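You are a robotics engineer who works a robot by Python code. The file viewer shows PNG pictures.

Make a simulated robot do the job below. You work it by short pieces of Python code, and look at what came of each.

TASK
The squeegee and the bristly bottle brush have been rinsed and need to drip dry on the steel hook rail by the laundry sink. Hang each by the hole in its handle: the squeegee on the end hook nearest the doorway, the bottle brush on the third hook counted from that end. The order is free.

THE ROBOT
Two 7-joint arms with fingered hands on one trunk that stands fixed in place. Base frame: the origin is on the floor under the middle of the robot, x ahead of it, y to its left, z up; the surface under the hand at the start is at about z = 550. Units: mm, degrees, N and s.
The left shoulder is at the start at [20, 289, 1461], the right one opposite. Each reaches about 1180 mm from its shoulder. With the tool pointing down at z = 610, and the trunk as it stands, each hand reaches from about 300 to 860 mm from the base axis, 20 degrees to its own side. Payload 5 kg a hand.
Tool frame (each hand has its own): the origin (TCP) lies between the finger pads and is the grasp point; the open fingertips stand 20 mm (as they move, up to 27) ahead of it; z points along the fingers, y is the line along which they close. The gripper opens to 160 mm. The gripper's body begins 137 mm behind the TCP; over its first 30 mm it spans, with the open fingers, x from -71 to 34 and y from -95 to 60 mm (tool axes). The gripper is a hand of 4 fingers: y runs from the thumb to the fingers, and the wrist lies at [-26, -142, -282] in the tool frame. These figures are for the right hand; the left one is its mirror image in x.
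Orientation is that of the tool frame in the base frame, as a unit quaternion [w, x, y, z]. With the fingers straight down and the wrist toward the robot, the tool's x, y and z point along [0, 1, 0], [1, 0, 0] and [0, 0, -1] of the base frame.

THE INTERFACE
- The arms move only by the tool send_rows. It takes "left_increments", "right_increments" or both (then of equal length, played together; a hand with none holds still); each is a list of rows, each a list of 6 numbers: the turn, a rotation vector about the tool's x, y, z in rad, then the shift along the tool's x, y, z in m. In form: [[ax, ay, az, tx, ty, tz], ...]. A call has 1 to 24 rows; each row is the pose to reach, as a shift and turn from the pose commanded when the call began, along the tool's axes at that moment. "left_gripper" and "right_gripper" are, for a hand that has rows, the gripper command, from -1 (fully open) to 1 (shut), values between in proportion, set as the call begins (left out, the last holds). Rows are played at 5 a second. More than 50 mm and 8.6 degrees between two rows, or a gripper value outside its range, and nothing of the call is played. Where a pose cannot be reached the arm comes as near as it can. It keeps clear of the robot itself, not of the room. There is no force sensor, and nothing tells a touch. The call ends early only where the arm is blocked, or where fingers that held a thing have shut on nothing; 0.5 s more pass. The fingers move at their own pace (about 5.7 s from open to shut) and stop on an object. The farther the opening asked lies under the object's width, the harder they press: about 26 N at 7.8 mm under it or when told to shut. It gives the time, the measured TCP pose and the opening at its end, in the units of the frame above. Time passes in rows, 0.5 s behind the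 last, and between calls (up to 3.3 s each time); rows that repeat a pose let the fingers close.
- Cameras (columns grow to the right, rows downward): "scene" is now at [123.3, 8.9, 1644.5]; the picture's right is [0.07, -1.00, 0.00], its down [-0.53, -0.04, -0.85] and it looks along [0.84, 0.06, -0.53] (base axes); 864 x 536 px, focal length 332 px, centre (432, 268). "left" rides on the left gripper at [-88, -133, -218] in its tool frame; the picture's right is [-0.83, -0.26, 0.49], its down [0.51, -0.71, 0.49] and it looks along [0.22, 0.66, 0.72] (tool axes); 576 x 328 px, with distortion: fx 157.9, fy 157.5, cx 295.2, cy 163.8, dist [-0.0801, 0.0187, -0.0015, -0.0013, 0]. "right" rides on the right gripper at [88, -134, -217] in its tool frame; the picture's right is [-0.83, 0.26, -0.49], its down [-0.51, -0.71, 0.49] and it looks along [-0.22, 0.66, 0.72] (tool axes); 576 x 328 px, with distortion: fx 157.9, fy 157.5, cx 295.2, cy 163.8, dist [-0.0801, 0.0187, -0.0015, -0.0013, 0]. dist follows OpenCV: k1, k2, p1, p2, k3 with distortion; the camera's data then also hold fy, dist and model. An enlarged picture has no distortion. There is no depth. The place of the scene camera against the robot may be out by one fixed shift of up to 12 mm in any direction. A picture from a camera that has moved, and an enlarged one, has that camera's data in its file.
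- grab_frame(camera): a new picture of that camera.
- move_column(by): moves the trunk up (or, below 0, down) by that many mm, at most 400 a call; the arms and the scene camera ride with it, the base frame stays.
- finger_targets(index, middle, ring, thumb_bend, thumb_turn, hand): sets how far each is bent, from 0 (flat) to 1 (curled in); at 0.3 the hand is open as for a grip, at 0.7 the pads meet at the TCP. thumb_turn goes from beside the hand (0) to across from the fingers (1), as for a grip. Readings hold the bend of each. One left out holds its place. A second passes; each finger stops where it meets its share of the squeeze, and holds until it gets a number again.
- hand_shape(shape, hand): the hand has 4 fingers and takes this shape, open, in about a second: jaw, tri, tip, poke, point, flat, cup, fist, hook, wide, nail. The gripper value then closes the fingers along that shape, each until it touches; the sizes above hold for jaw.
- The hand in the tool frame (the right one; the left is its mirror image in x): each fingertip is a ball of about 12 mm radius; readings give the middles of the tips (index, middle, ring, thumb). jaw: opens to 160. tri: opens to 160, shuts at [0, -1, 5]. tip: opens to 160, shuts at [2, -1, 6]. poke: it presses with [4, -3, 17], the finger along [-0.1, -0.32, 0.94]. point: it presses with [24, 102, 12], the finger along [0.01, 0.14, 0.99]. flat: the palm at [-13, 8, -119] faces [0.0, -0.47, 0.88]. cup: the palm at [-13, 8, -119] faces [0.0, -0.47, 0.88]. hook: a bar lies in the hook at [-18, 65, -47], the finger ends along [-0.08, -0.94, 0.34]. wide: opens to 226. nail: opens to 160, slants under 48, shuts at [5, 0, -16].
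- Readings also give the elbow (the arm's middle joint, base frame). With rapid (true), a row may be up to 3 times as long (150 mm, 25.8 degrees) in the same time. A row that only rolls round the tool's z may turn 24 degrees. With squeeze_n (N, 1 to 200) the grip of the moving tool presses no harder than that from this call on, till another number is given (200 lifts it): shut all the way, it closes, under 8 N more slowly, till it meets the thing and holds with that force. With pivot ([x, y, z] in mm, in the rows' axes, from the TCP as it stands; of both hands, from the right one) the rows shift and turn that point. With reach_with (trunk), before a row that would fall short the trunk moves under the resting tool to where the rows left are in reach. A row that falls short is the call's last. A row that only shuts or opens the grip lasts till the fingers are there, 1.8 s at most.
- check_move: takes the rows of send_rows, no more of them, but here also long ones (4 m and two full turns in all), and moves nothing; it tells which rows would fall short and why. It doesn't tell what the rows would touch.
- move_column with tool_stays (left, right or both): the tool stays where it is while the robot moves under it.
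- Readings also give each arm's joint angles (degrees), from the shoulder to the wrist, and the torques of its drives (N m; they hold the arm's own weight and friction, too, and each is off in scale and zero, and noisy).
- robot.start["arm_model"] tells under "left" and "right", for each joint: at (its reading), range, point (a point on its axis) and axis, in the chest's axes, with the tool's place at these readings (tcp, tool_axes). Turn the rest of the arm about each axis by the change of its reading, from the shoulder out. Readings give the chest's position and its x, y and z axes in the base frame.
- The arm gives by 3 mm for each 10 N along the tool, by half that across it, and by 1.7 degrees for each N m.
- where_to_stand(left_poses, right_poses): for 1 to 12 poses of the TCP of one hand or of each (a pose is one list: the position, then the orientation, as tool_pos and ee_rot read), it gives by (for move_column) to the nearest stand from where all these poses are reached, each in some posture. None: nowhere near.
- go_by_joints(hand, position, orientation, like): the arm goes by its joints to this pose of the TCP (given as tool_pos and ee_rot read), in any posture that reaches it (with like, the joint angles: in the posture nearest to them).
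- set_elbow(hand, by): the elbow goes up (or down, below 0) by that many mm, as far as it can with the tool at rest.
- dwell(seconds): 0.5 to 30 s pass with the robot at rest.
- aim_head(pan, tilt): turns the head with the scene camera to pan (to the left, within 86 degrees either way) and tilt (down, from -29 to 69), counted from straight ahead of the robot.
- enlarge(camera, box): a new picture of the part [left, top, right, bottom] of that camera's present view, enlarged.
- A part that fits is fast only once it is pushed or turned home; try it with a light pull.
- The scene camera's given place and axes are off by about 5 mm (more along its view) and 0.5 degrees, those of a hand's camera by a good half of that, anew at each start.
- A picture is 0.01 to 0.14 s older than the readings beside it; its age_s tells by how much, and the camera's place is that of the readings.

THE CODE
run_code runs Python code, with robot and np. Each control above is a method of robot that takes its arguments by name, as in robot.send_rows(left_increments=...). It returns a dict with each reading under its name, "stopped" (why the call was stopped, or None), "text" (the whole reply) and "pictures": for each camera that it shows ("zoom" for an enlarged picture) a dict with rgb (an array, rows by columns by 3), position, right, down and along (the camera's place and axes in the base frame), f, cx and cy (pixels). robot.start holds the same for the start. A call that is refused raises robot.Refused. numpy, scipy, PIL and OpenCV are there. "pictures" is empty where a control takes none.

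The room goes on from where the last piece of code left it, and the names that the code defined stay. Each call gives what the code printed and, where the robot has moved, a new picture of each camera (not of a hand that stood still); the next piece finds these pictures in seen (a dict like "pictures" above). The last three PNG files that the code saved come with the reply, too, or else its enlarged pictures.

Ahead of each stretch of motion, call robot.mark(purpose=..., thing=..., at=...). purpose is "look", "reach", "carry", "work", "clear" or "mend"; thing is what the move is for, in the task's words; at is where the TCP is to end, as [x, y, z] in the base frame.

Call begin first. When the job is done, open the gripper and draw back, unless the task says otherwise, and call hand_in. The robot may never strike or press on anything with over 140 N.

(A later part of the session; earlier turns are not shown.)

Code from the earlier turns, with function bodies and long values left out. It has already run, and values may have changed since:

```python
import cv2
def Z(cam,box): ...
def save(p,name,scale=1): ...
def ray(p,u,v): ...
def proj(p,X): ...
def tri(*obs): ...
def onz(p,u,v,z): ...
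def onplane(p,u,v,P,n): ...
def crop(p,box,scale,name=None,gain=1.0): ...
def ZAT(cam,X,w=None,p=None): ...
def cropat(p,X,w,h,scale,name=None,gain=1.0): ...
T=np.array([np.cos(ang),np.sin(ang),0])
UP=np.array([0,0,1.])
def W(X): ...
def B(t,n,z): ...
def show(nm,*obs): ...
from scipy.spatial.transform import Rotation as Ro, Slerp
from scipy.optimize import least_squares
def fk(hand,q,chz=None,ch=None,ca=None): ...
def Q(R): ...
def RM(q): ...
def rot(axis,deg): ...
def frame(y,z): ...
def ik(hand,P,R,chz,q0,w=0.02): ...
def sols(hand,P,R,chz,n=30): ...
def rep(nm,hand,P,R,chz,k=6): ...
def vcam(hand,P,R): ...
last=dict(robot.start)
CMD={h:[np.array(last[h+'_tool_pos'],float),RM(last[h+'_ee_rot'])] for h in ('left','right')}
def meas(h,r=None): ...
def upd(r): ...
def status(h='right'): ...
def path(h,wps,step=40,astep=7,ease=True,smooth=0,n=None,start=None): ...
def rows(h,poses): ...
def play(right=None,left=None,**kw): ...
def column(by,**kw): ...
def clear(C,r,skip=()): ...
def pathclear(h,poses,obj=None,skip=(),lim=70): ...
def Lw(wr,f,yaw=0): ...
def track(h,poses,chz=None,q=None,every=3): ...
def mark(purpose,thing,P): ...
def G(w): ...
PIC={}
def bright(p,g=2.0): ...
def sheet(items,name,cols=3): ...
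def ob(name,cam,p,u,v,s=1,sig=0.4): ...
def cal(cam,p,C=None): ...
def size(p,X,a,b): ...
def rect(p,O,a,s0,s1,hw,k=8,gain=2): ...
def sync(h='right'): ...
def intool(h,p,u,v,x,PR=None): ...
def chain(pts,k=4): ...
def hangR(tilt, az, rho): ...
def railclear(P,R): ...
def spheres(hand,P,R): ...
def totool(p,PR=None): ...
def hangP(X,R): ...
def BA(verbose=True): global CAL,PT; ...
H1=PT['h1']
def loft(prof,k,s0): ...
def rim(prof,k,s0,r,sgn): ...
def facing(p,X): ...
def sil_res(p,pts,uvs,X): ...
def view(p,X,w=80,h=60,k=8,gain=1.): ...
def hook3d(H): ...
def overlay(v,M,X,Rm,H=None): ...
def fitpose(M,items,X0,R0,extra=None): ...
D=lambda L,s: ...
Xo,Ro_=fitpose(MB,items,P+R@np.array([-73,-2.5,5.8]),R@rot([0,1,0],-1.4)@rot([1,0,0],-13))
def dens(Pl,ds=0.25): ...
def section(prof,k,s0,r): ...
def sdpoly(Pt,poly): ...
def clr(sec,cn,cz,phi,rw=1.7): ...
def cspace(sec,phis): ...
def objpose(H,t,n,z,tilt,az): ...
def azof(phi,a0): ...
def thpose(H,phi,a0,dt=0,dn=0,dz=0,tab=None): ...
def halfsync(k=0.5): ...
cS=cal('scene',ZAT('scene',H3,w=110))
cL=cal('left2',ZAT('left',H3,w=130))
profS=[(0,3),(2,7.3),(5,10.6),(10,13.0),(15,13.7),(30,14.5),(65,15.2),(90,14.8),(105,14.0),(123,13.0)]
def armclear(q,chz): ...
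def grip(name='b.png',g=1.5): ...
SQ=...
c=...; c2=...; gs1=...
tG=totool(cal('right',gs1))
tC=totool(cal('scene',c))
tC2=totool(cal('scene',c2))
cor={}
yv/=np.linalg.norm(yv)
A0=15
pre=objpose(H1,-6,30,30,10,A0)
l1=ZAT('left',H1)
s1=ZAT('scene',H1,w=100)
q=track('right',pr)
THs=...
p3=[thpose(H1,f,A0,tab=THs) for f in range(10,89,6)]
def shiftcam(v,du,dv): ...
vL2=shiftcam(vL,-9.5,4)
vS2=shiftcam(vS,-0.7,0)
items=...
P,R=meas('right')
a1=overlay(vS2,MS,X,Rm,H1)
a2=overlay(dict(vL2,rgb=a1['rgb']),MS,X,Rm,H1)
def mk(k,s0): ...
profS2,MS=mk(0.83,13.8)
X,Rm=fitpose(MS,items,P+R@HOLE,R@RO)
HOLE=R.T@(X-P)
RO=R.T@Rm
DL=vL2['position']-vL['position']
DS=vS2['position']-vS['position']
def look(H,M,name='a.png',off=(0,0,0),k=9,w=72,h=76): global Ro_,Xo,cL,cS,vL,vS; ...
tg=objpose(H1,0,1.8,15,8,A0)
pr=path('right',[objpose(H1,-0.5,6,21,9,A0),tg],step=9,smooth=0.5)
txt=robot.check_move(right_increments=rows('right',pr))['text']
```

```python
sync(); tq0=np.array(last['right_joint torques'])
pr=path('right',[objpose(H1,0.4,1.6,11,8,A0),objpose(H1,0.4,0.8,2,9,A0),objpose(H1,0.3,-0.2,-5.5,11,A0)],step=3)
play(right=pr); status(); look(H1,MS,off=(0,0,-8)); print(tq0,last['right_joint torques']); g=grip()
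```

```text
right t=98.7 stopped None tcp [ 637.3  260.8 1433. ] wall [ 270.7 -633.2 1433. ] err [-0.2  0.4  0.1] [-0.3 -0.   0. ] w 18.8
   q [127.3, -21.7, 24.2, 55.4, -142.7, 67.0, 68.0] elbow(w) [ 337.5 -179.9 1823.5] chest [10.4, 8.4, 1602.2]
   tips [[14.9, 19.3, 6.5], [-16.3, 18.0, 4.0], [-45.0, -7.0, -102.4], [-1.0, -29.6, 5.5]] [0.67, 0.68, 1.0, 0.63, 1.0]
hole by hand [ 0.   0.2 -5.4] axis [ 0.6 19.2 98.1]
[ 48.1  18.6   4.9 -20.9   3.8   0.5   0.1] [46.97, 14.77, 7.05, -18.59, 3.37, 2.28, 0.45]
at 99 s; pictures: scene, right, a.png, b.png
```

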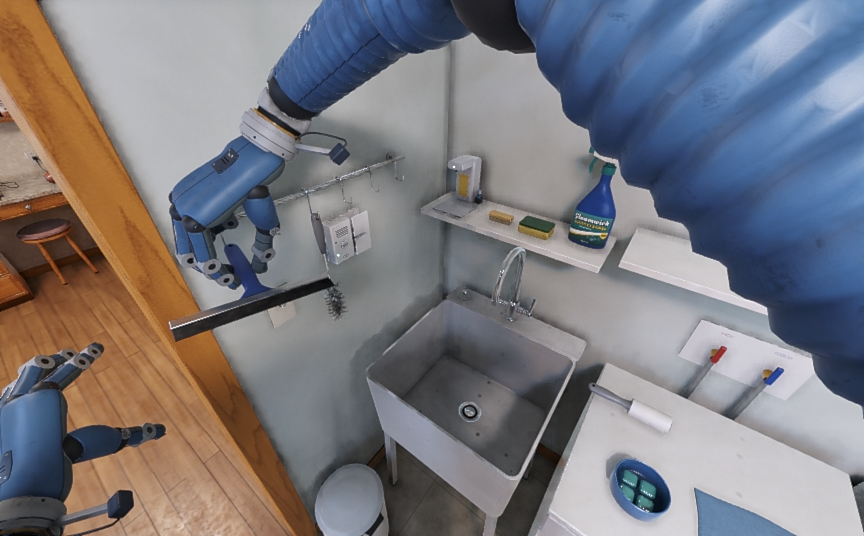

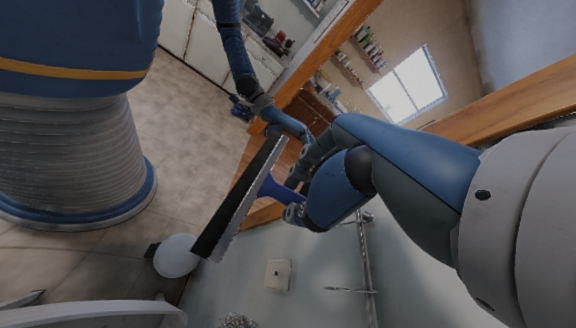

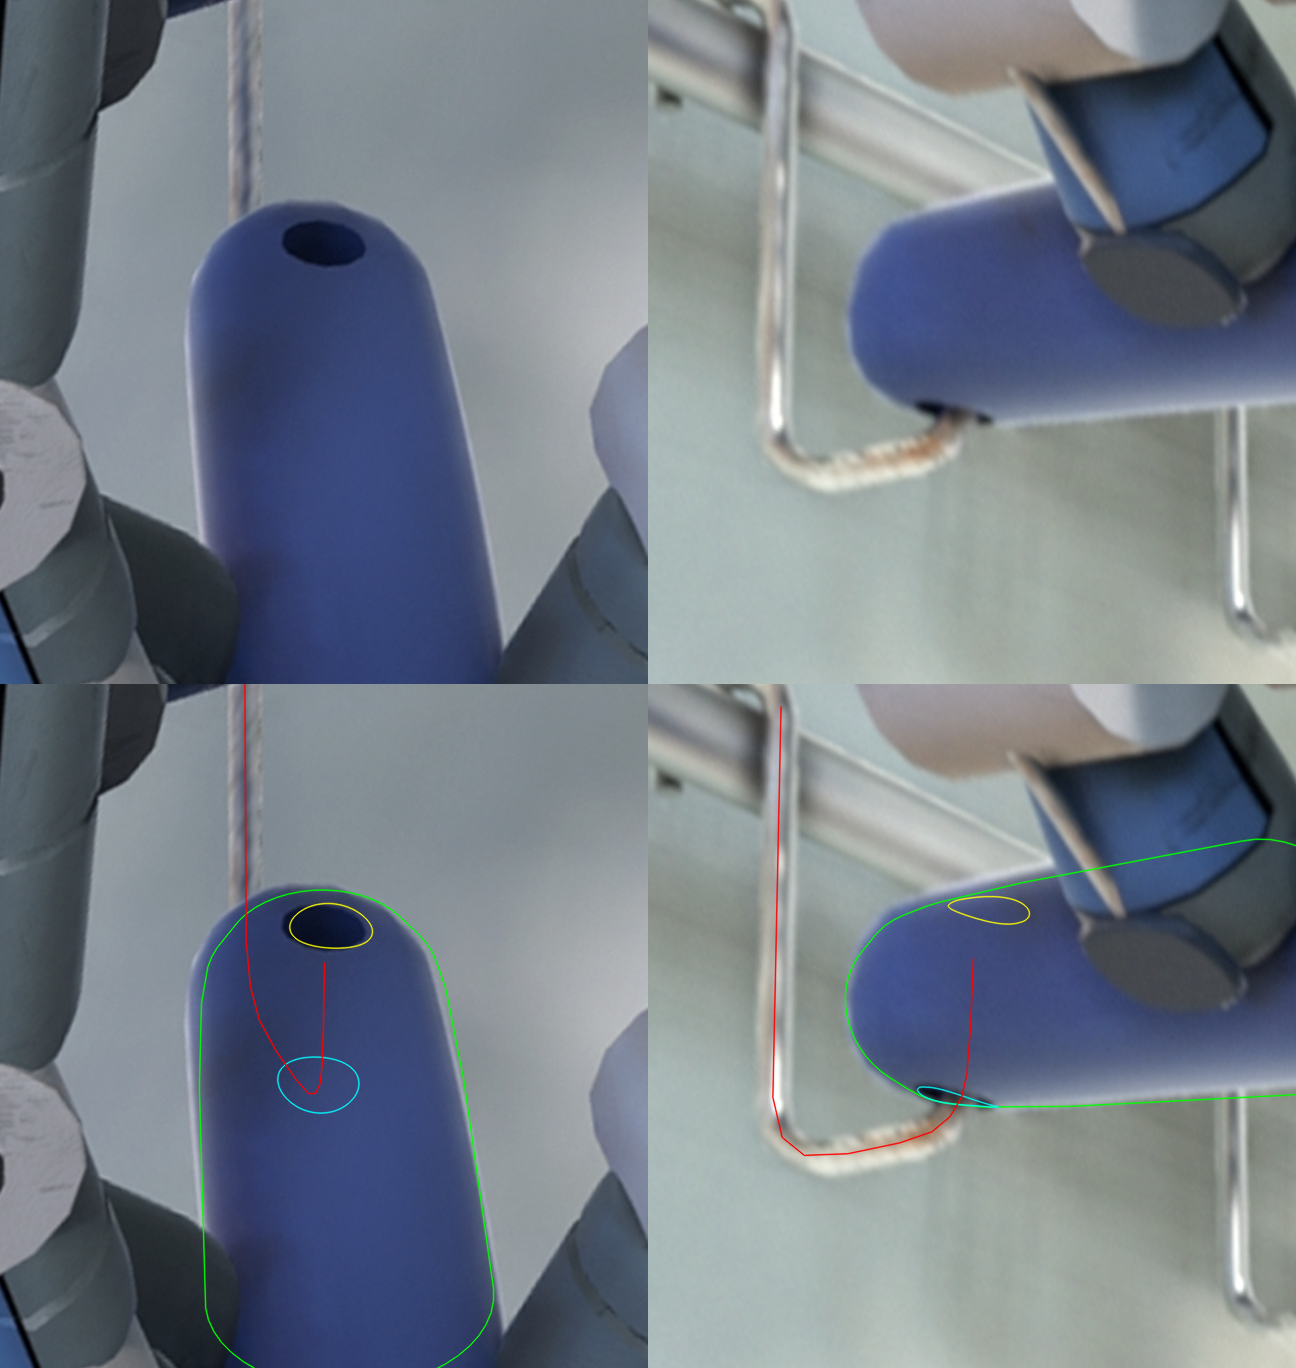

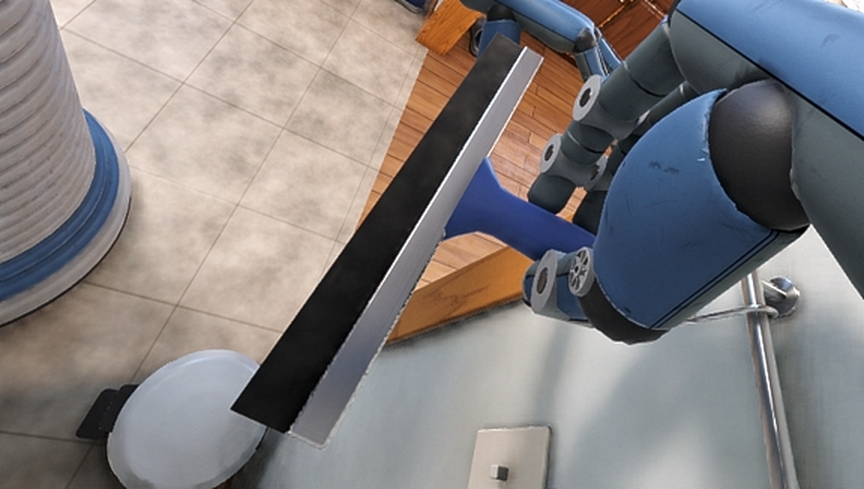

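```python
FREE=[([158.9,3.5,1.8,77.2,-4.8,-44.4,1.4],[42.75,-3.15,2.0,-24.85,0.17,3.82,0.08],0),
([85.5,-10.2,-20.0,56.6,-59.2,-14.0,124.0],[51.1,-1.46,-7.31,-14.17,-0.73,-0.75,-0.06],0),
([121.6,-18.8,10.3,41.2,-146.2,70.8,79.4],[54,10.7,3.7,-22.1,3.0,-0.1,0.1],0.05),
([121.6,-18.9,10.4,43.8,-145.3,68.0,77.3],[52.3,11.11,3.14,-22.97,2.92,0.07,0.14],0.05),
([126.2,-6.0,24.3,69.3,-140.2,42.7,43.5],[51.87,8.85,10.75,-21.13,2.9,0.29,0.08],0.05),
([82.4,5.4,-1.0,55.2,-100.3,34.2,47.4],[48.14,-1.18,2.07,-12.37,0.98,1.65,-0.23],0),
([126.5,-22.9,23.5,49.1,-144.4,72.7,73.9],list(tq0),0.1)]
def Jf(q,X,upto=7):
    P,R,pts,axs=fk('right',q); J=np.cross(axs,(X-pts)/1000); J[upto:]=0; return J
def grav(q,x,mo):
    P,R,pts,axs=fk('right',q); g=9.81*UP
    t=Jf(q,pts[3],3)@g*x[0]+Jf(q,pts[5],5)@g*x[1]+Jf(q,P+R@x[3:6])@g*x[2]+Jf(q,P+R@np.array([40,0,8]))@g*mo
    return t*(1+x[13:20])+x[6:13]
SG=np.array([1,1,.6,.6,.12,.15,.06])
def fitgrav():
    global GX
    x0=np.r_[3,1,2,-15,-50,-160,np.zeros(14)]; pr_=np.r_[5,3,2,30,50,50,SG*1.5,np.full(7,.05)]
    s=least_squares(lambda x:np.r_[np.concatenate([(grav(q,x,m)-t)/SG for q,t,m in FREE]),(x-x0)/pr_],x0,loss='soft_l1'); GX=s.x
    print(GX[:6]); print(s.fun[:7*len(FREE)].reshape(-1,7)*SG)
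fitgrav()
def force(q=None,t=None,mo=0.1):
    q=q or last['right_joint angles']; t=t or last['right_joint torques']; P,R,pts,axs=fk('right',q)
    d=-(np.array(t)-grav(q,GX,mo)); J=Jf(q,P+R@HOLE)
    F=np.linalg.lstsq(J/SG[:,None],d/SG,rcond=None)[0]
    print('force on hole (t,n,z)',W(F),'resid',d-J@F); return W(F)
force(); force([113.0,12.5,45.3,81.1,-139.2,22.4,2.3],[55.43,2.42,23.52,-14.74,2.15,1.79,0.09],.05); force([83.7,21.8,74.4,77.3,-139.4,20.5,-44.5],[52.69,-1.92,26.22,0.37,1.47,4.39,0.14],.05)
secS=section(profS2,.83,13.8,4.55); cspace(secS,[10,15,20,25,30,35,40,45,50,55,60,70,80,88])
```

```text
[   2.6    2.3    3.3  -24.3  -42.1 -156.2]
[[ 0.   0.1  0.6 -0.1 -0.1 -0.3 -0.1]
 [ 1.6  0.1 -1.   1.1  0.  -0.3  0.1]
 [-1.2  0.3 -0.8 -0.5 -0.  -0.  -0. ]
 [ 0.4 -0.1 -0.2  0.4  0.  -0.1 -0.1]
 [-1.2  0.8 -0.7  0.6  0.   0.1  0. ]
 [ 2.   0.1  0.9 -0.6  0.5  0.8  0.3]
 [-1.3 -1.5  0.7 -1.  -0.1  0.1  0. ]]
force on hole (t,n,z) [ 1.8 -5.   0.8] resid [-1.8  0.9 -0.3 -0.5  0.   0.1 -0. ]
force on hole (t,n,z) [-0.8  1.8 -2.1] resid [-3.1  2.   0.2  0.6 -0.  -0.1 -0.1]
force on hole (t,n,z) [-0.3 -4.4  0.3] resid [-2.7  0.9  1.6  0.8 -0.  -0.2 -0.1]
10  |   2.2 (  1.0,  1.0) |   1.7 ( -0.5, -6.0) |  -1.6 ( -4.5, -9.5) |                     |                     |                     |                     |                    
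15  |   1.7 (  1.5,  0.5) |   1.5 (  0.0, -6.0) |  -1.2 ( -3.5,-10.0) |                     |                     |                     |                     |                    
20  |   1.2 (  2.5,  1.5) |   0.8 (  0.0, -6.5) |  -0.5 ( -2.5,-10.0) |                     |                     |                     |                     |                    
25  |   0.9 (  3.0,  1.5) |   0.1 ( -1.0, -9.0) |   0.2 ( -1.5,-10.0) |                     |                     |                     |                     |                    
30  |   0.4 (  3.5,  1.0) |  -0.5 ( -1.5, -9.5) |  -0.5 ( -2.5,-11.5) |  -1.6 ( -4.5,-12.5) |                     |                     |                     |                    
35  |  -0.5 (  3.5, -1.0) |  -1.1 ( -1.0, -8.5) |  -0.9 ( -3.5,-12.5) |  -1.2 ( -4.0,-13.0) |                     |                     |                     |                    
40  |  -1.3 (  3.5, -2.5) |                     |  -1.4 ( -4.0,-12.5) |  -1.1 ( -4.0,-13.5) |                     |                     |                     |                    
45  |                     |                     |                     |  -1.4 ( -5.0,-14.0) |  -1.1 ( -5.0,-14.5) |  -1.3 ( -5.5,-15.0) |                     |                    
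50  |                     |                     |                     |                     |  -1.5 ( -5.5,-14.5) |  -1.1 ( -6.0,-15.5) |  -1.5 ( -7.0,-16.0) |                    
55  |                     |                     |                     |                     |                     |  -1.5 ( -6.5,-15.5) |  -1.1 ( -7.0,-16.5) |                    
60  |                     |                     |                     |                     |                     |                     |  -0.8 ( -8.5,-17.0) |  -1.6 (-10.5,-17.5)
70  |                     |                     |                     |                     |                     |                     |  -0.6 (-10.0,-17.5) |  -0.2 (-10.5,-18.0)
80  |                     |                     |                     |                     |                     |                     |                     |   0.4 (-12.5,-18.0)
88  |                     |                     |                     |                     |                     |                     |                     |   0.8 (-14.0,-18.0)
at 99 s; pictures: none, as the robot has not moved
```

```python
THs=np.array([(-0.3,-5.5,11),(-1.0,-8.6,20),(-2.5,-11.4,30),(-4.1,-13.5,40),(-5,-14.5,45),(-6,-15.5,50),(-8.3,-17,60),(-10.5,-18,70),(-12.5,-18.6,80),(-14,-19.5,88)])
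sync()
pr=[thpose(H1,f,A0,dt=0.4,dn=-1,tab=THs) for f in np.linspace(11,28,7)[1:]]
mark('carry','squeegee',thpose(H1,88,A0,tab=THs)[0])
txt=robot.check_move(right_increments=rows('right',pr))['text']; print(txt[:50])
if txt.startswith('every row'):
    play(right=pr); status(); look(H1,MS,off=(0,0,-10)); force(); g=grip()
```

```text
every row is in reach
right fingertips at the last
right t=100.5 stopped None tcp [ 646.3  260.9 1407.8] wall [ 277.  -639.6 1407.8] err [1.7 0.2 0.9] [ 0.4 -0.   0. ] w 18.9
   q [129.5, -12.8, 32.5, 73.9, -139.6, 46.5, 44.0] elbow(w) [ 384.8 -139.4 1854.7] chest [9.1, 7.0, 1601.8]
   tips [[14.9, 19.3, 6.5], [-16.3, 18.0, 4.0], [-45.0, -7.0, -102.4], [-1.0, -29.6, 5.5]] [0.67, 0.68, 1.0, 0.63, 1.0]
hole by hand [ 2.2 -2.9 -9.9] axis [-0.6 46.9 88.3]
force on hole (t,n,z) [ 1.5 -3.   1.9] resid [-1.1  0.6 -0.7  0.1 -0.1  0.1 -0.1]
at 101 s; pictures: scene, right, a.png, b.png
```

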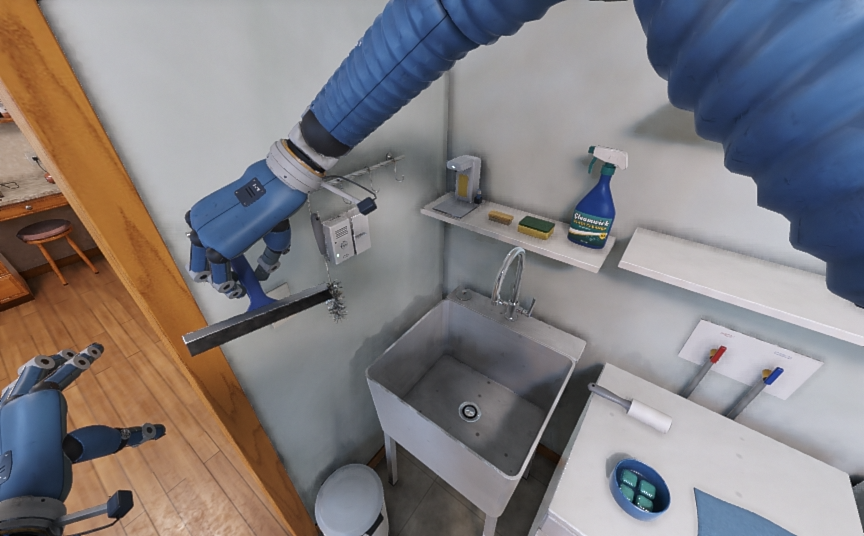

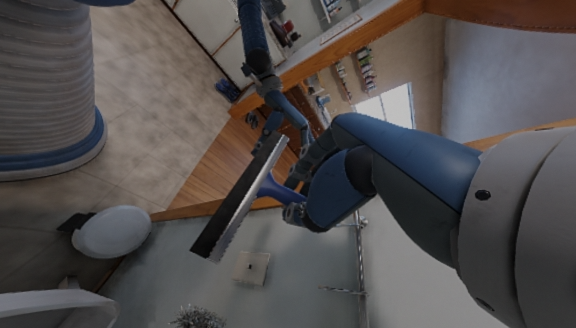

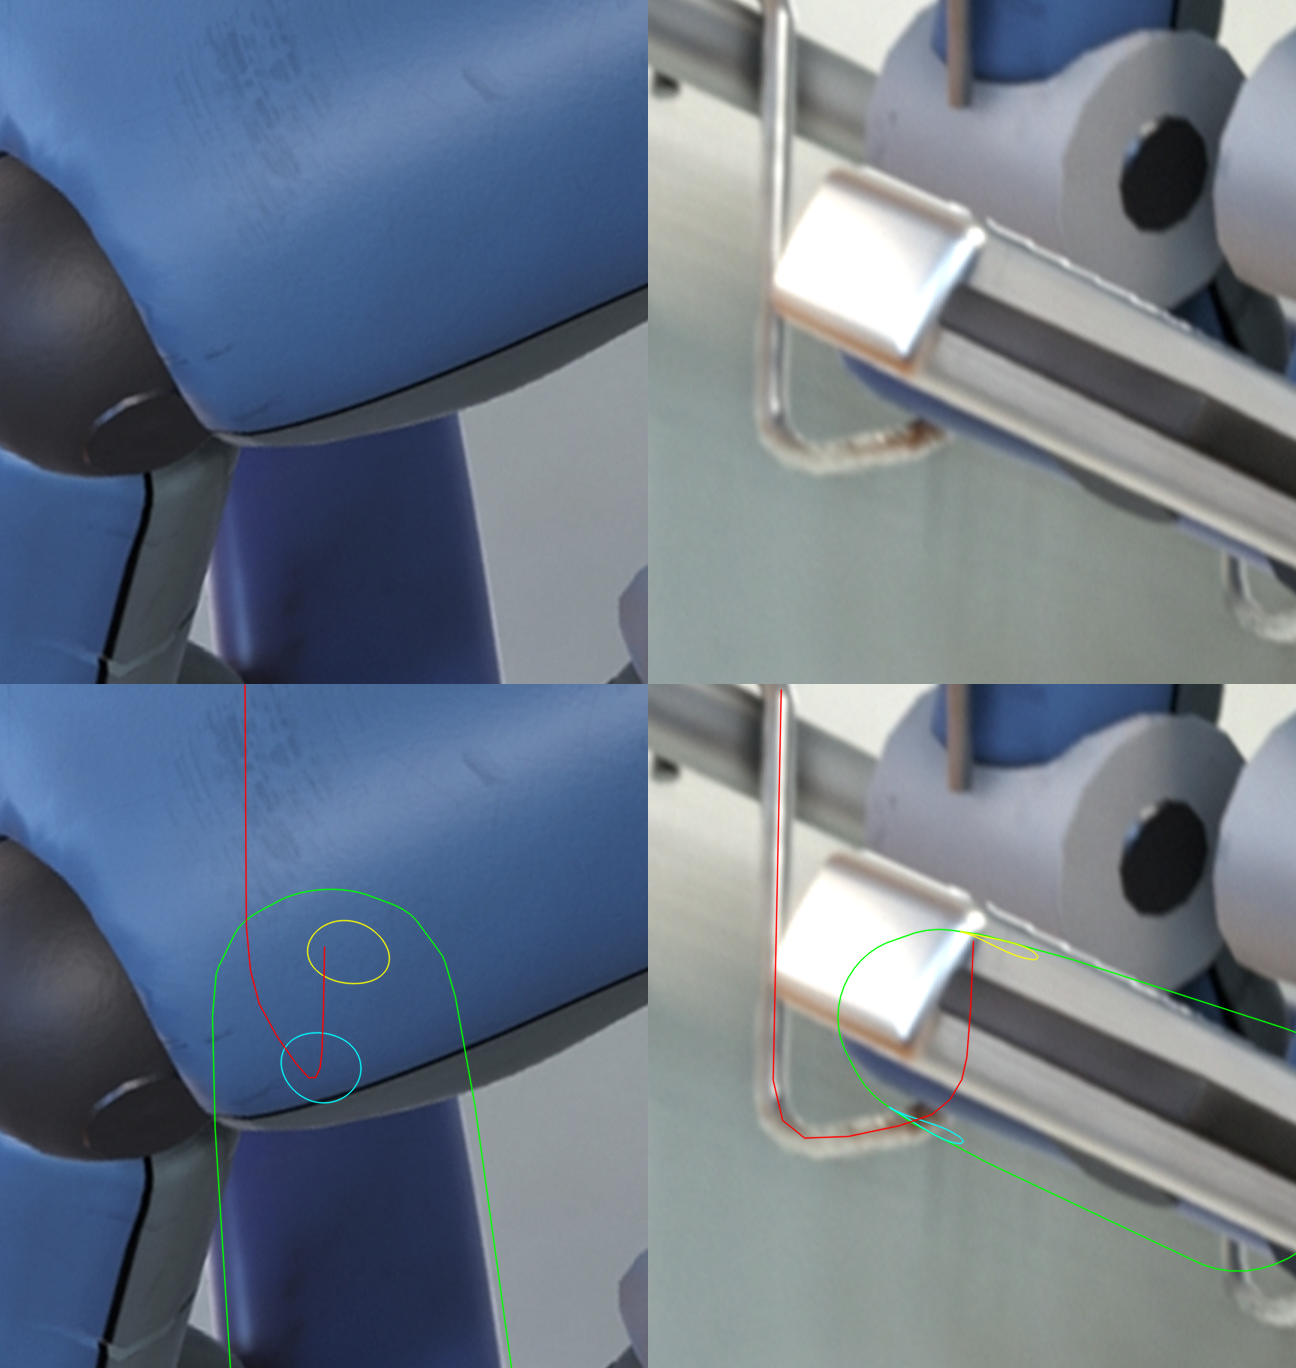

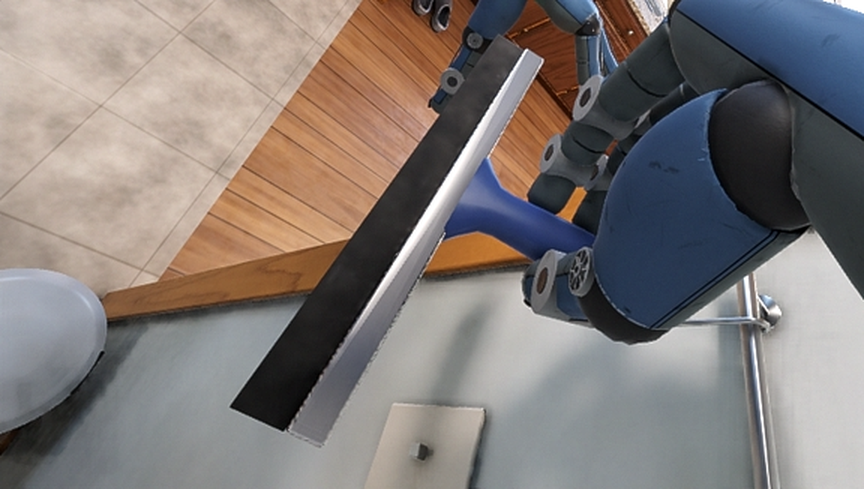

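```python
halfsync(0.5)
pr=[thpose(H1,f,A0,dt=0.8,dn=-0.8,tab=THs) for f in np.linspace(28,46,7)[1:]]
txt=robot.check_move(right_increments=rows('right',pr))['text']; print(txt[:50])
if txt.startswith('every row'):
    play(right=pr); status(); look(H1,MS,off=(0,0,-10)); force(); g=grip()
```

```text
every row is in reach
right fingertips at the last
!! time_s: 102.2
left_tool_pos: [551.3, 498.4, 1240.1]
left_ee_rot: [0.394, 0.421, 0.784, 0.23]
left_gripper_width: 159.7
left_shape: jaw
left_bend: [0.3, 0.3, 0.3, 0.3, 0.97]
left_fingertips: [[-10.6, 91.9, 4.0], [19.2, 91.9, 5.4], [48.6, 92.7, 0.2], [0.5, -93.3, 2.7]]
left_joint angles: [146.6, 146.5, 8.0, 133.1, -43.8, 38.8, -80.0]
left_joint torques: [7.68, -18.11, 12.75, 20.98, -3.5, -1.31, 0.25]
left_elbow: [-152.6, 540.0, 1273.0]
right_tool_pos: [649.9, 260.7, 1398.7]
right_ee_rot: [0.35, -0.333, 0.86, 0.166]
right_gripper_width: 20.4
right_shape: tri
right_bend: [0.66, 0.67, 1.0, 0.63, 1.0]
right_fingertips: [[15.0, 20.1, 5.4], [-15.8, 18.5, 6.2], [-45.0, -7.0, -102.4], [-1.0, -29.1, 5.6]]
right_joint angles: [122.8, -0.7, 43.8, 85.7, -138.5, 28.5, 17.6]
right_joint torques: [27.56, 0.57, 7.24, -11.96, 0.35, -3.07, -0.08]
right_elbow: [409.4, -261.5, 1820.3]
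right joints allow a turn about the tool's z of: [80.0, -60.0]
trunk travel left (down, up): [-604.0, 86.0]
chest position: [-0.3, -0.5, 1601.0]
chest axes: [[1.0, -0.0003, -0.0008], [0.0003, 1.0, 0.0001], [0.0007, -0.0001, 1.0]]
head pan, tilt: [-8.1, 34.9]
right t=102.2 stopped None tcp [ 649.9  260.7 1398.7] wall [ 279.7 -642.  1398.7] err [-0.9 10.9 15.7] [0.2 0.1 0.2] w 20.4
   q [122.8, -0.7, 43.8, 85.7, -138.5, 28.5, 17.6] elbow(w) [ 475.1 -101.3 1820.3] chest [-0.3, -0.5, 1601.0]
   tips [[15.0, 20.1, 5.4], [-15.8, 18.5, 6.2], [-45.0, -7.0, -102.4], [-1.0, -29.1, 5.6]] [0.66, 0.67, 1.0, 0.63, 1.0]
hole by hand [0.2 4.9 0.9] axis [-0.3 71.8 69.6]
force on hole (t,n,z) [ 3.4 30.9 26.8] resid [ 1.9 -0.2  4.9 -3.2  1.7  0.5  1. ]
at 102 s; pictures: scene, right, a.png, b.png
```

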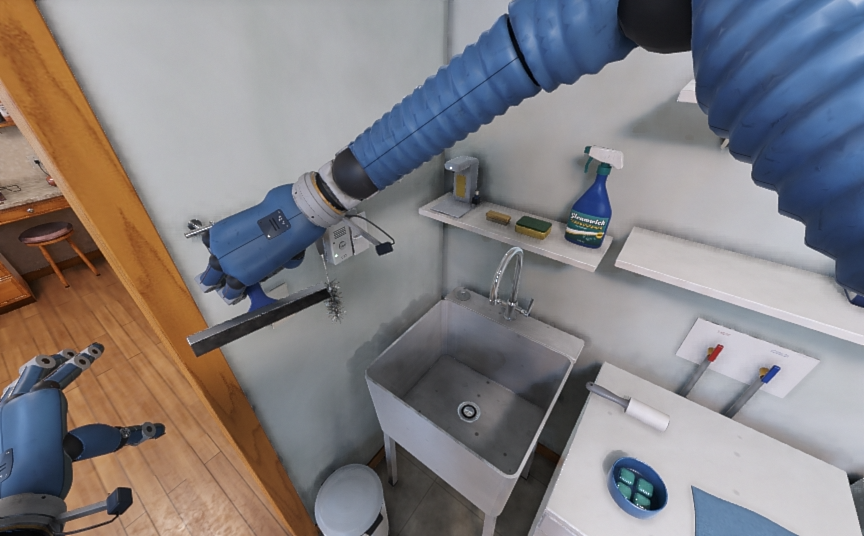

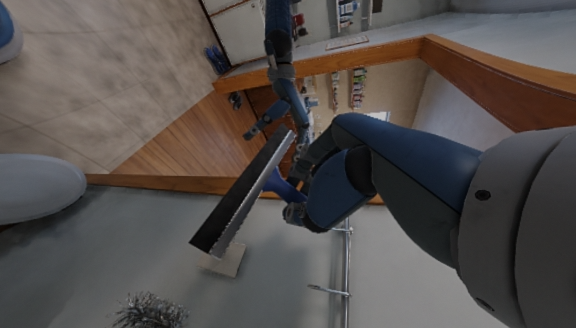

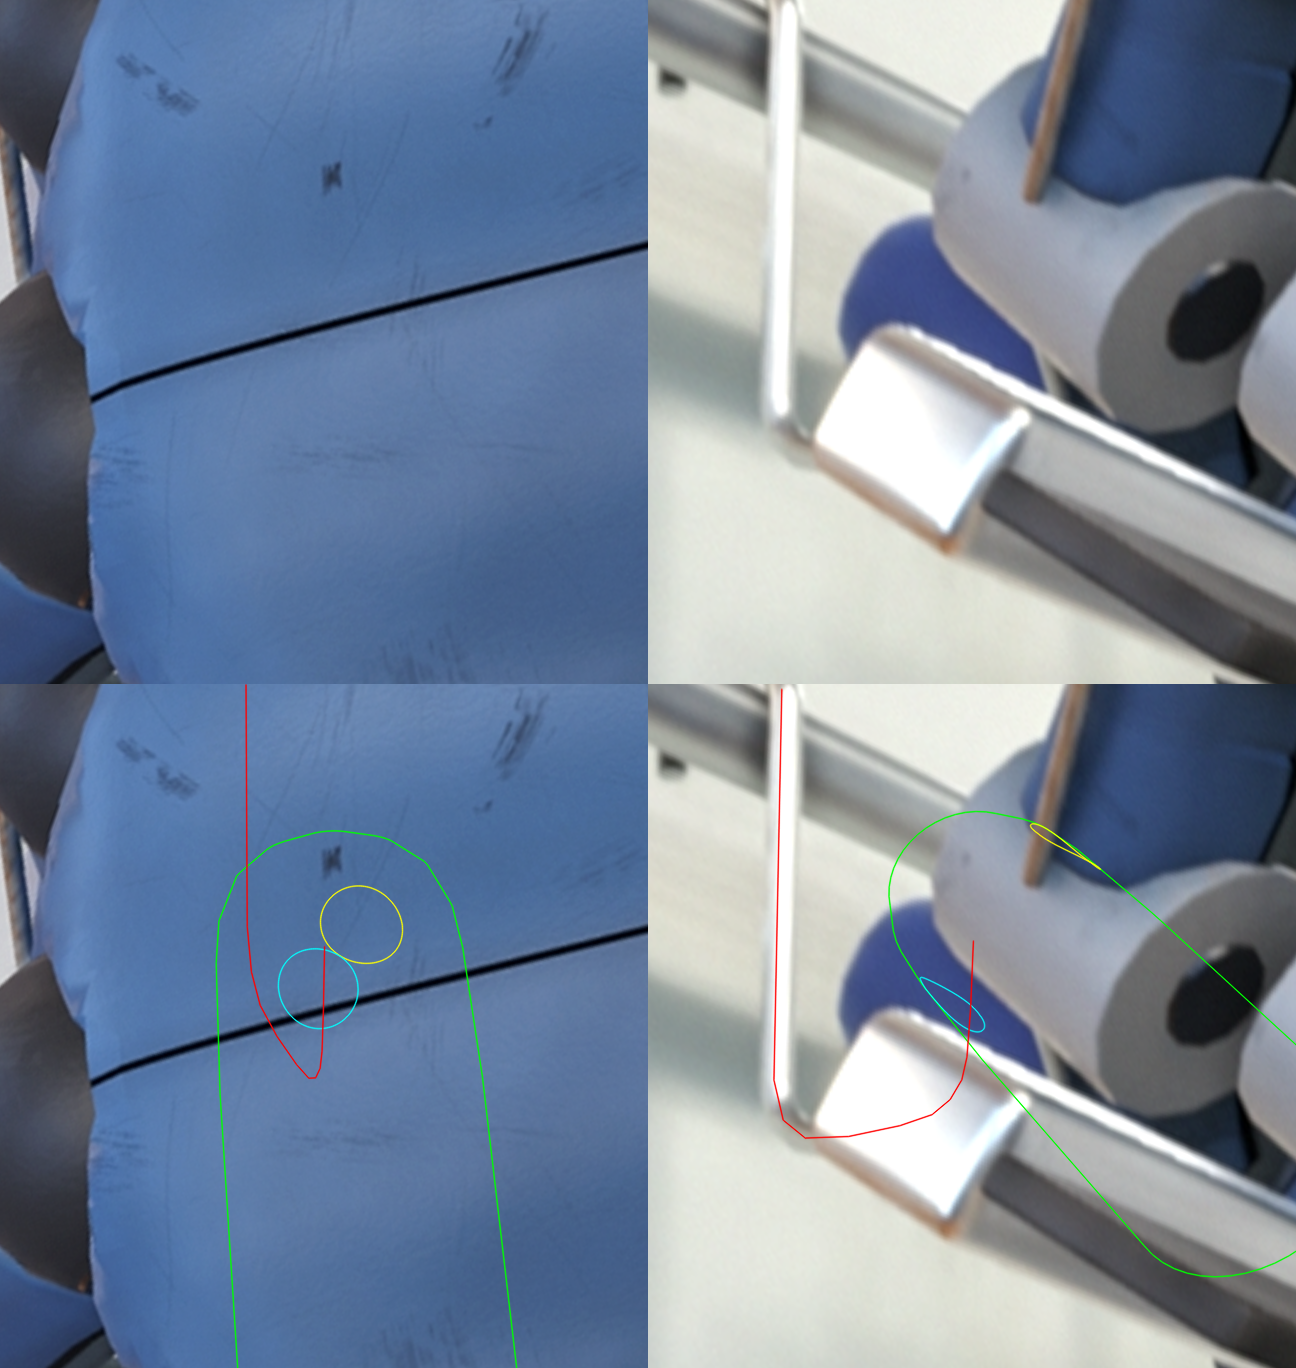

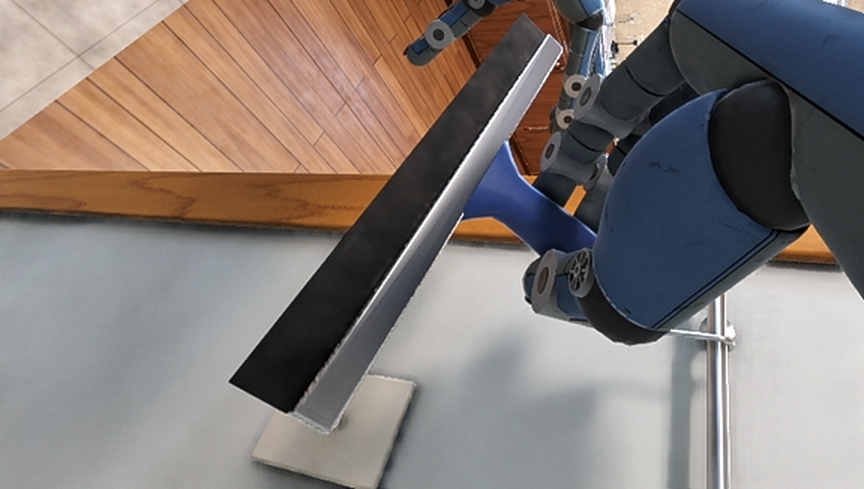

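```python
gJ=g; PRJ=meas('right'); P,R=PRJ
cJ=cal('scene',ZAT('scene',P+R@np.array([70,0,0]),w=200)); save(cJ,'a.png',1.5)
lJ=cal('left2',Z('left',[380,10,576,122])); lJ['position']=lJ['position']+DL; save(bright(lJ,1.4),'b.png',2)
vLJ=vL
# blade corners in the object frame, from the picture taken before threading
def pnp(gp,uvs,pts,x0=None):
    t=totool(cal('right',gp),gp['PR'])
    def f(x):
        Pp=pts@Ro.from_rotvec(x[3:]).as_matrix().T+x[:3]
        return np.r_[(proj(t,Pp)-np.array(uvs)/1.5).ravel(),x[:3]*0.1]
    s=least_squares(f,np.zeros(6)); return s.x[:3],Ro.from_rotvec(s.x[3:]).as_matrix(),np.abs(s.fun).max()
CP=np.array([cor[k] for k in ('rubF','rubT','chF','chT')])
gJ['PR']=PRJ
t2,R2,e=pnp(gJ,[(501,32),(227,400),(526,48),(283,424)],CP); print(t2,np.degrees(Ro.from_matrix(R2).as_rotvec()),e)
CO=((CP@R2.T+t2)-HOLE)@RO; print(CO)
HOLE0=HOLE.copy(); RO0=RO.copy()
t3,R3,e=pnp(gJ,[(524,13),(229,382),(549,34),(291,412)],CO@RO0.T+HOLE0); print(t3,np.degrees(Ro.from_matrix(R3).as_rotvec()),e)
print('hole',W(P+R@(R3@HOLE0+t3)-H1),'axis',W(-(R@R3@RO0)[:,2]*100))
```

```text
[ 1.7 -0.3  0.1] [-1.8 -0.9  0.9] 0.5976635232743206
[[ 171.8  123.4    0.8]
 [ 167.9 -126.5   13.7]
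 [ 150.6  122.3   -1.5]
 [ 145.3 -126.    12.3]]
[-4.6  0.6 -9.2] [ 0.8 10.5  1.5] 0.9208484835384981
hole [ 1.8  1.2 -0.6] axis [-0.4 57.8 81.6]
at 102 s; pictures: a.png, b.png
```

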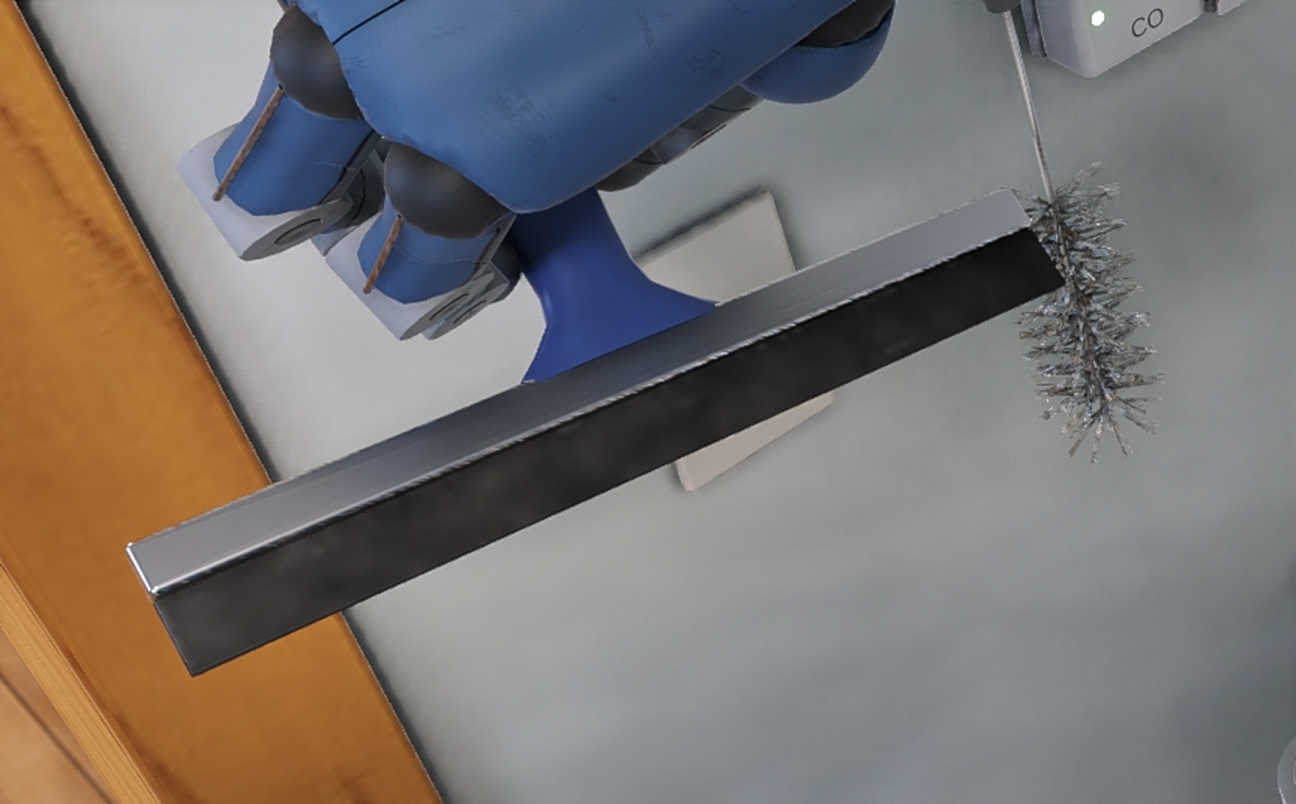

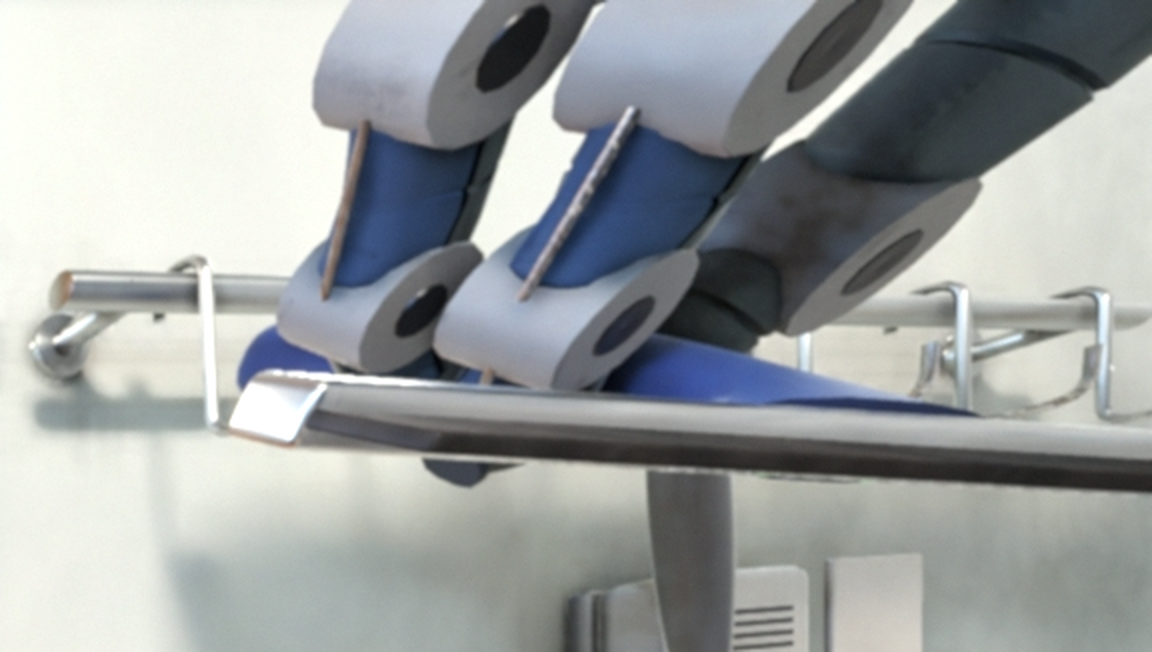

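```python
rJ=cal('right',Z('right',[190,205,400,325])); im=bright(rJ,1.6)
for H in (H1,PT['h2']): cv2.polylines(im,[np.round((proj(rJ,hook3d(H))-.5)*16).astype(np.int32)],False,(255,0,0),1,cv2.LINE_AA,4)
save(im,'a.png',2)
gw=cal('right',gJ)
for nm,u1,u2 in [('rubF',(524,13),(191,674)),('rubT',(229,382),(1064,285)),('chF',(549,34),(155,595)),('chT',(291,412),(1031,226))]:
    X,e=tri((gw,u1[0]/1.5,u1[1]/1.5),(cJ,u2[0]/1.5,u2[1]/1.5)); print(nm,W(X-H1),e,R.T@(X-P))
im=bright(lJ,1.4)
for X in ([28,32,-13],[29,46,-50],[-3,44,-8],[-2,67,-48],[14,-43,-24]):
    u,v=proj(lJ,P+R@np.array(X)); cv2.circle(im,(int(u),int(v)),3,(255,0,0),-1)
save(im,'b.png',2)
```

```text
rubF [-147.8  122.2  -89. ] [0.4 0.4] [ 83.  130.8 -10.3]
rubT [ 100.5  145.6 -117.9] [0.3 0.3] [ 105.2 -119.4  -10.4]
chF [-143.9  106.2  -74.3] [0.2 0.2] [ 61.1 128.1  -9.3]
chT [ 103.2  129.9 -102.4] [0.2 0.2] [  82.9 -120.7  -10. ]
at 102 s; pictures: a.png, b.png
```

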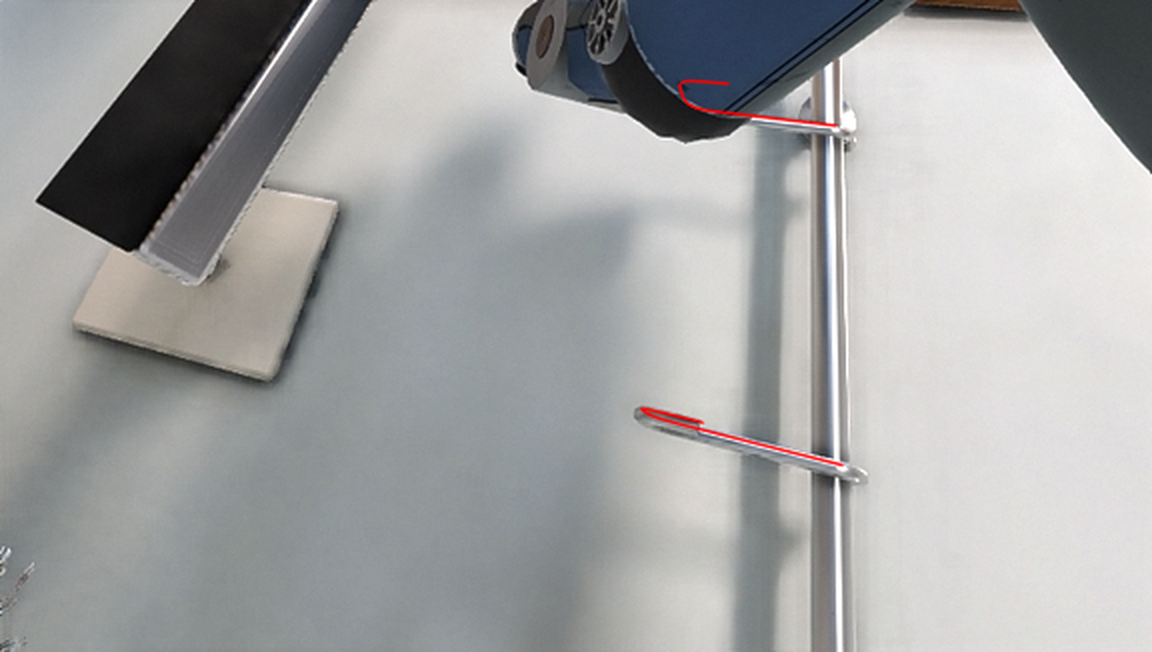

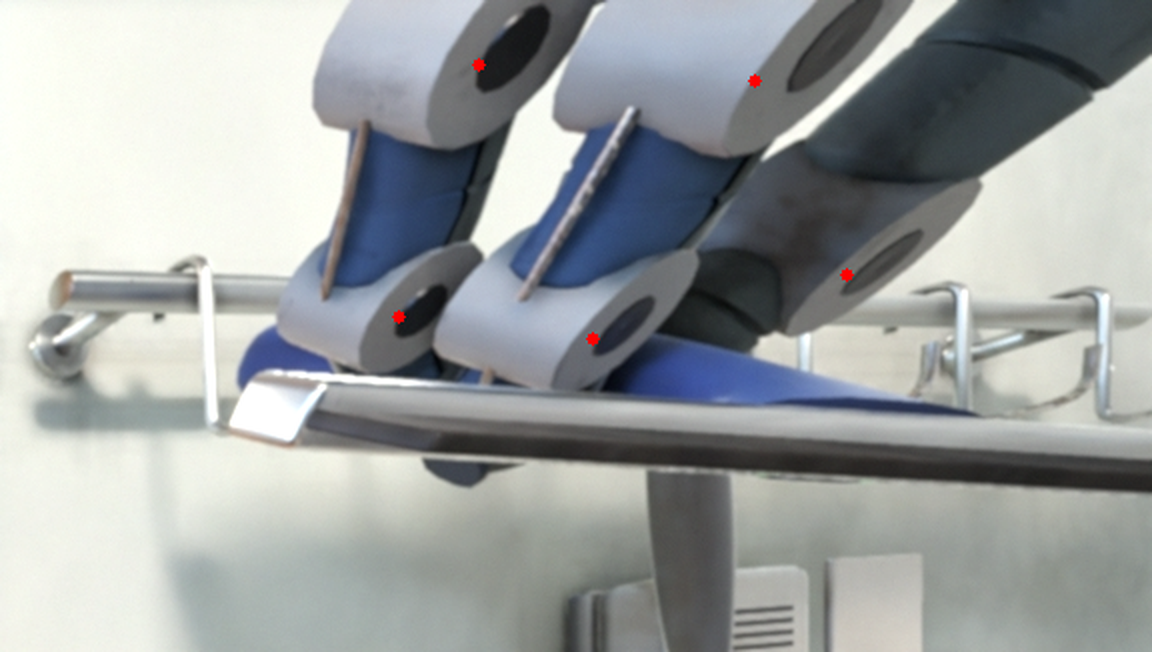

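```python
CO=np.array([[169.8,125,7.3],[169.8,-125,7.3],[148,124.2,5.4],[148,-124.2,5.4]])
CW=np.array([H1+B(*x) for x in [(-147.8,122.2,-89.),(100.5,145.6,-117.9),(-143.9,106.2,-74.3),(103.2,129.9,-102.4)]])
vL2=shiftcam(vLJ,5,2)
XJ,RJ=fitpose(MS,[(vL2,'body',[(832,315),(843,273),(873,233),(900,219),(930,214),(840,357)])],H1+B(0.5,-3,-11.3),hangR(32,8,0),extra=lambda X,Rm:((X+CO@Rm.T-CW)/0.8).ravel())
def angles(Rm):
    a=W(-Rm[:,2]); x=W(Rm[:,0]); return np.array([np.degrees(np.arctan2(a[1],a[2])),np.degrees(np.arcsin(-x[0])),np.degrees(np.arcsin(a[0]))])
print('hole',W(XJ-H1),'tilt,az,side',angles(RJ))
P,R=PRJ; HOLE=R.T@(XJ-P); RO=R.T@RJ; print(HOLE,np.degrees(Ro.from_matrix(RO).as_rotvec()))
dR=rot(T,-7); tg=(XJ+B(0,0.8,1.5)+dR@(P-XJ),dR@R)
mark('mend','squeegee',tg[0])
play(right=path('right',[(P,R),tg],n=6)); status(); look(H1,MS,off=(0,0,-10)); force(); g=grip()
```

```text
fit [ 0.5  0.3  4.6 -2.7 -0.3  0.1] rms 1.18
hole [ 0.6 -3.6 -6.7] tilt,az,side [32.7  8.1  2.6]
[-72.4  -9.2  19.7] [-0.5 13.   5.1]
right t=103.8 stopped None tcp [ 644.7  257.2 1406.5] wall [ 278.4 -635.8 1406.5] err [-1.2  1.3 -1.8] [-0.2  0.6 -0.1] w 18.9
   q [128.2, -5.5, 38.2, 82.8, -138.7, 36.9, 27.9] elbow(w) [ 431.6 -110.3 1852.6] chest [9.1, 7.1, 1600.8]
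   tips [[16.2, 20.0, 7.7], [-15.8, 18.6, 5.6], [-45.0, -7.0, -102.4], [0.7, -29.3, 5.4]] [0.66, 0.67, 1.0, 0.63, 1.0]
hole by hand [-0.8 -1.8 -7.7] axis [ 4.9 42.4 90.4]
force on hole (t,n,z) [-0.5 -5.9 -1.5] resid [-0.8  1.1  0.2  0.4 -0.1 -0.  -0.1]
at 104 s; pictures: scene, right, a.png, b.png
```

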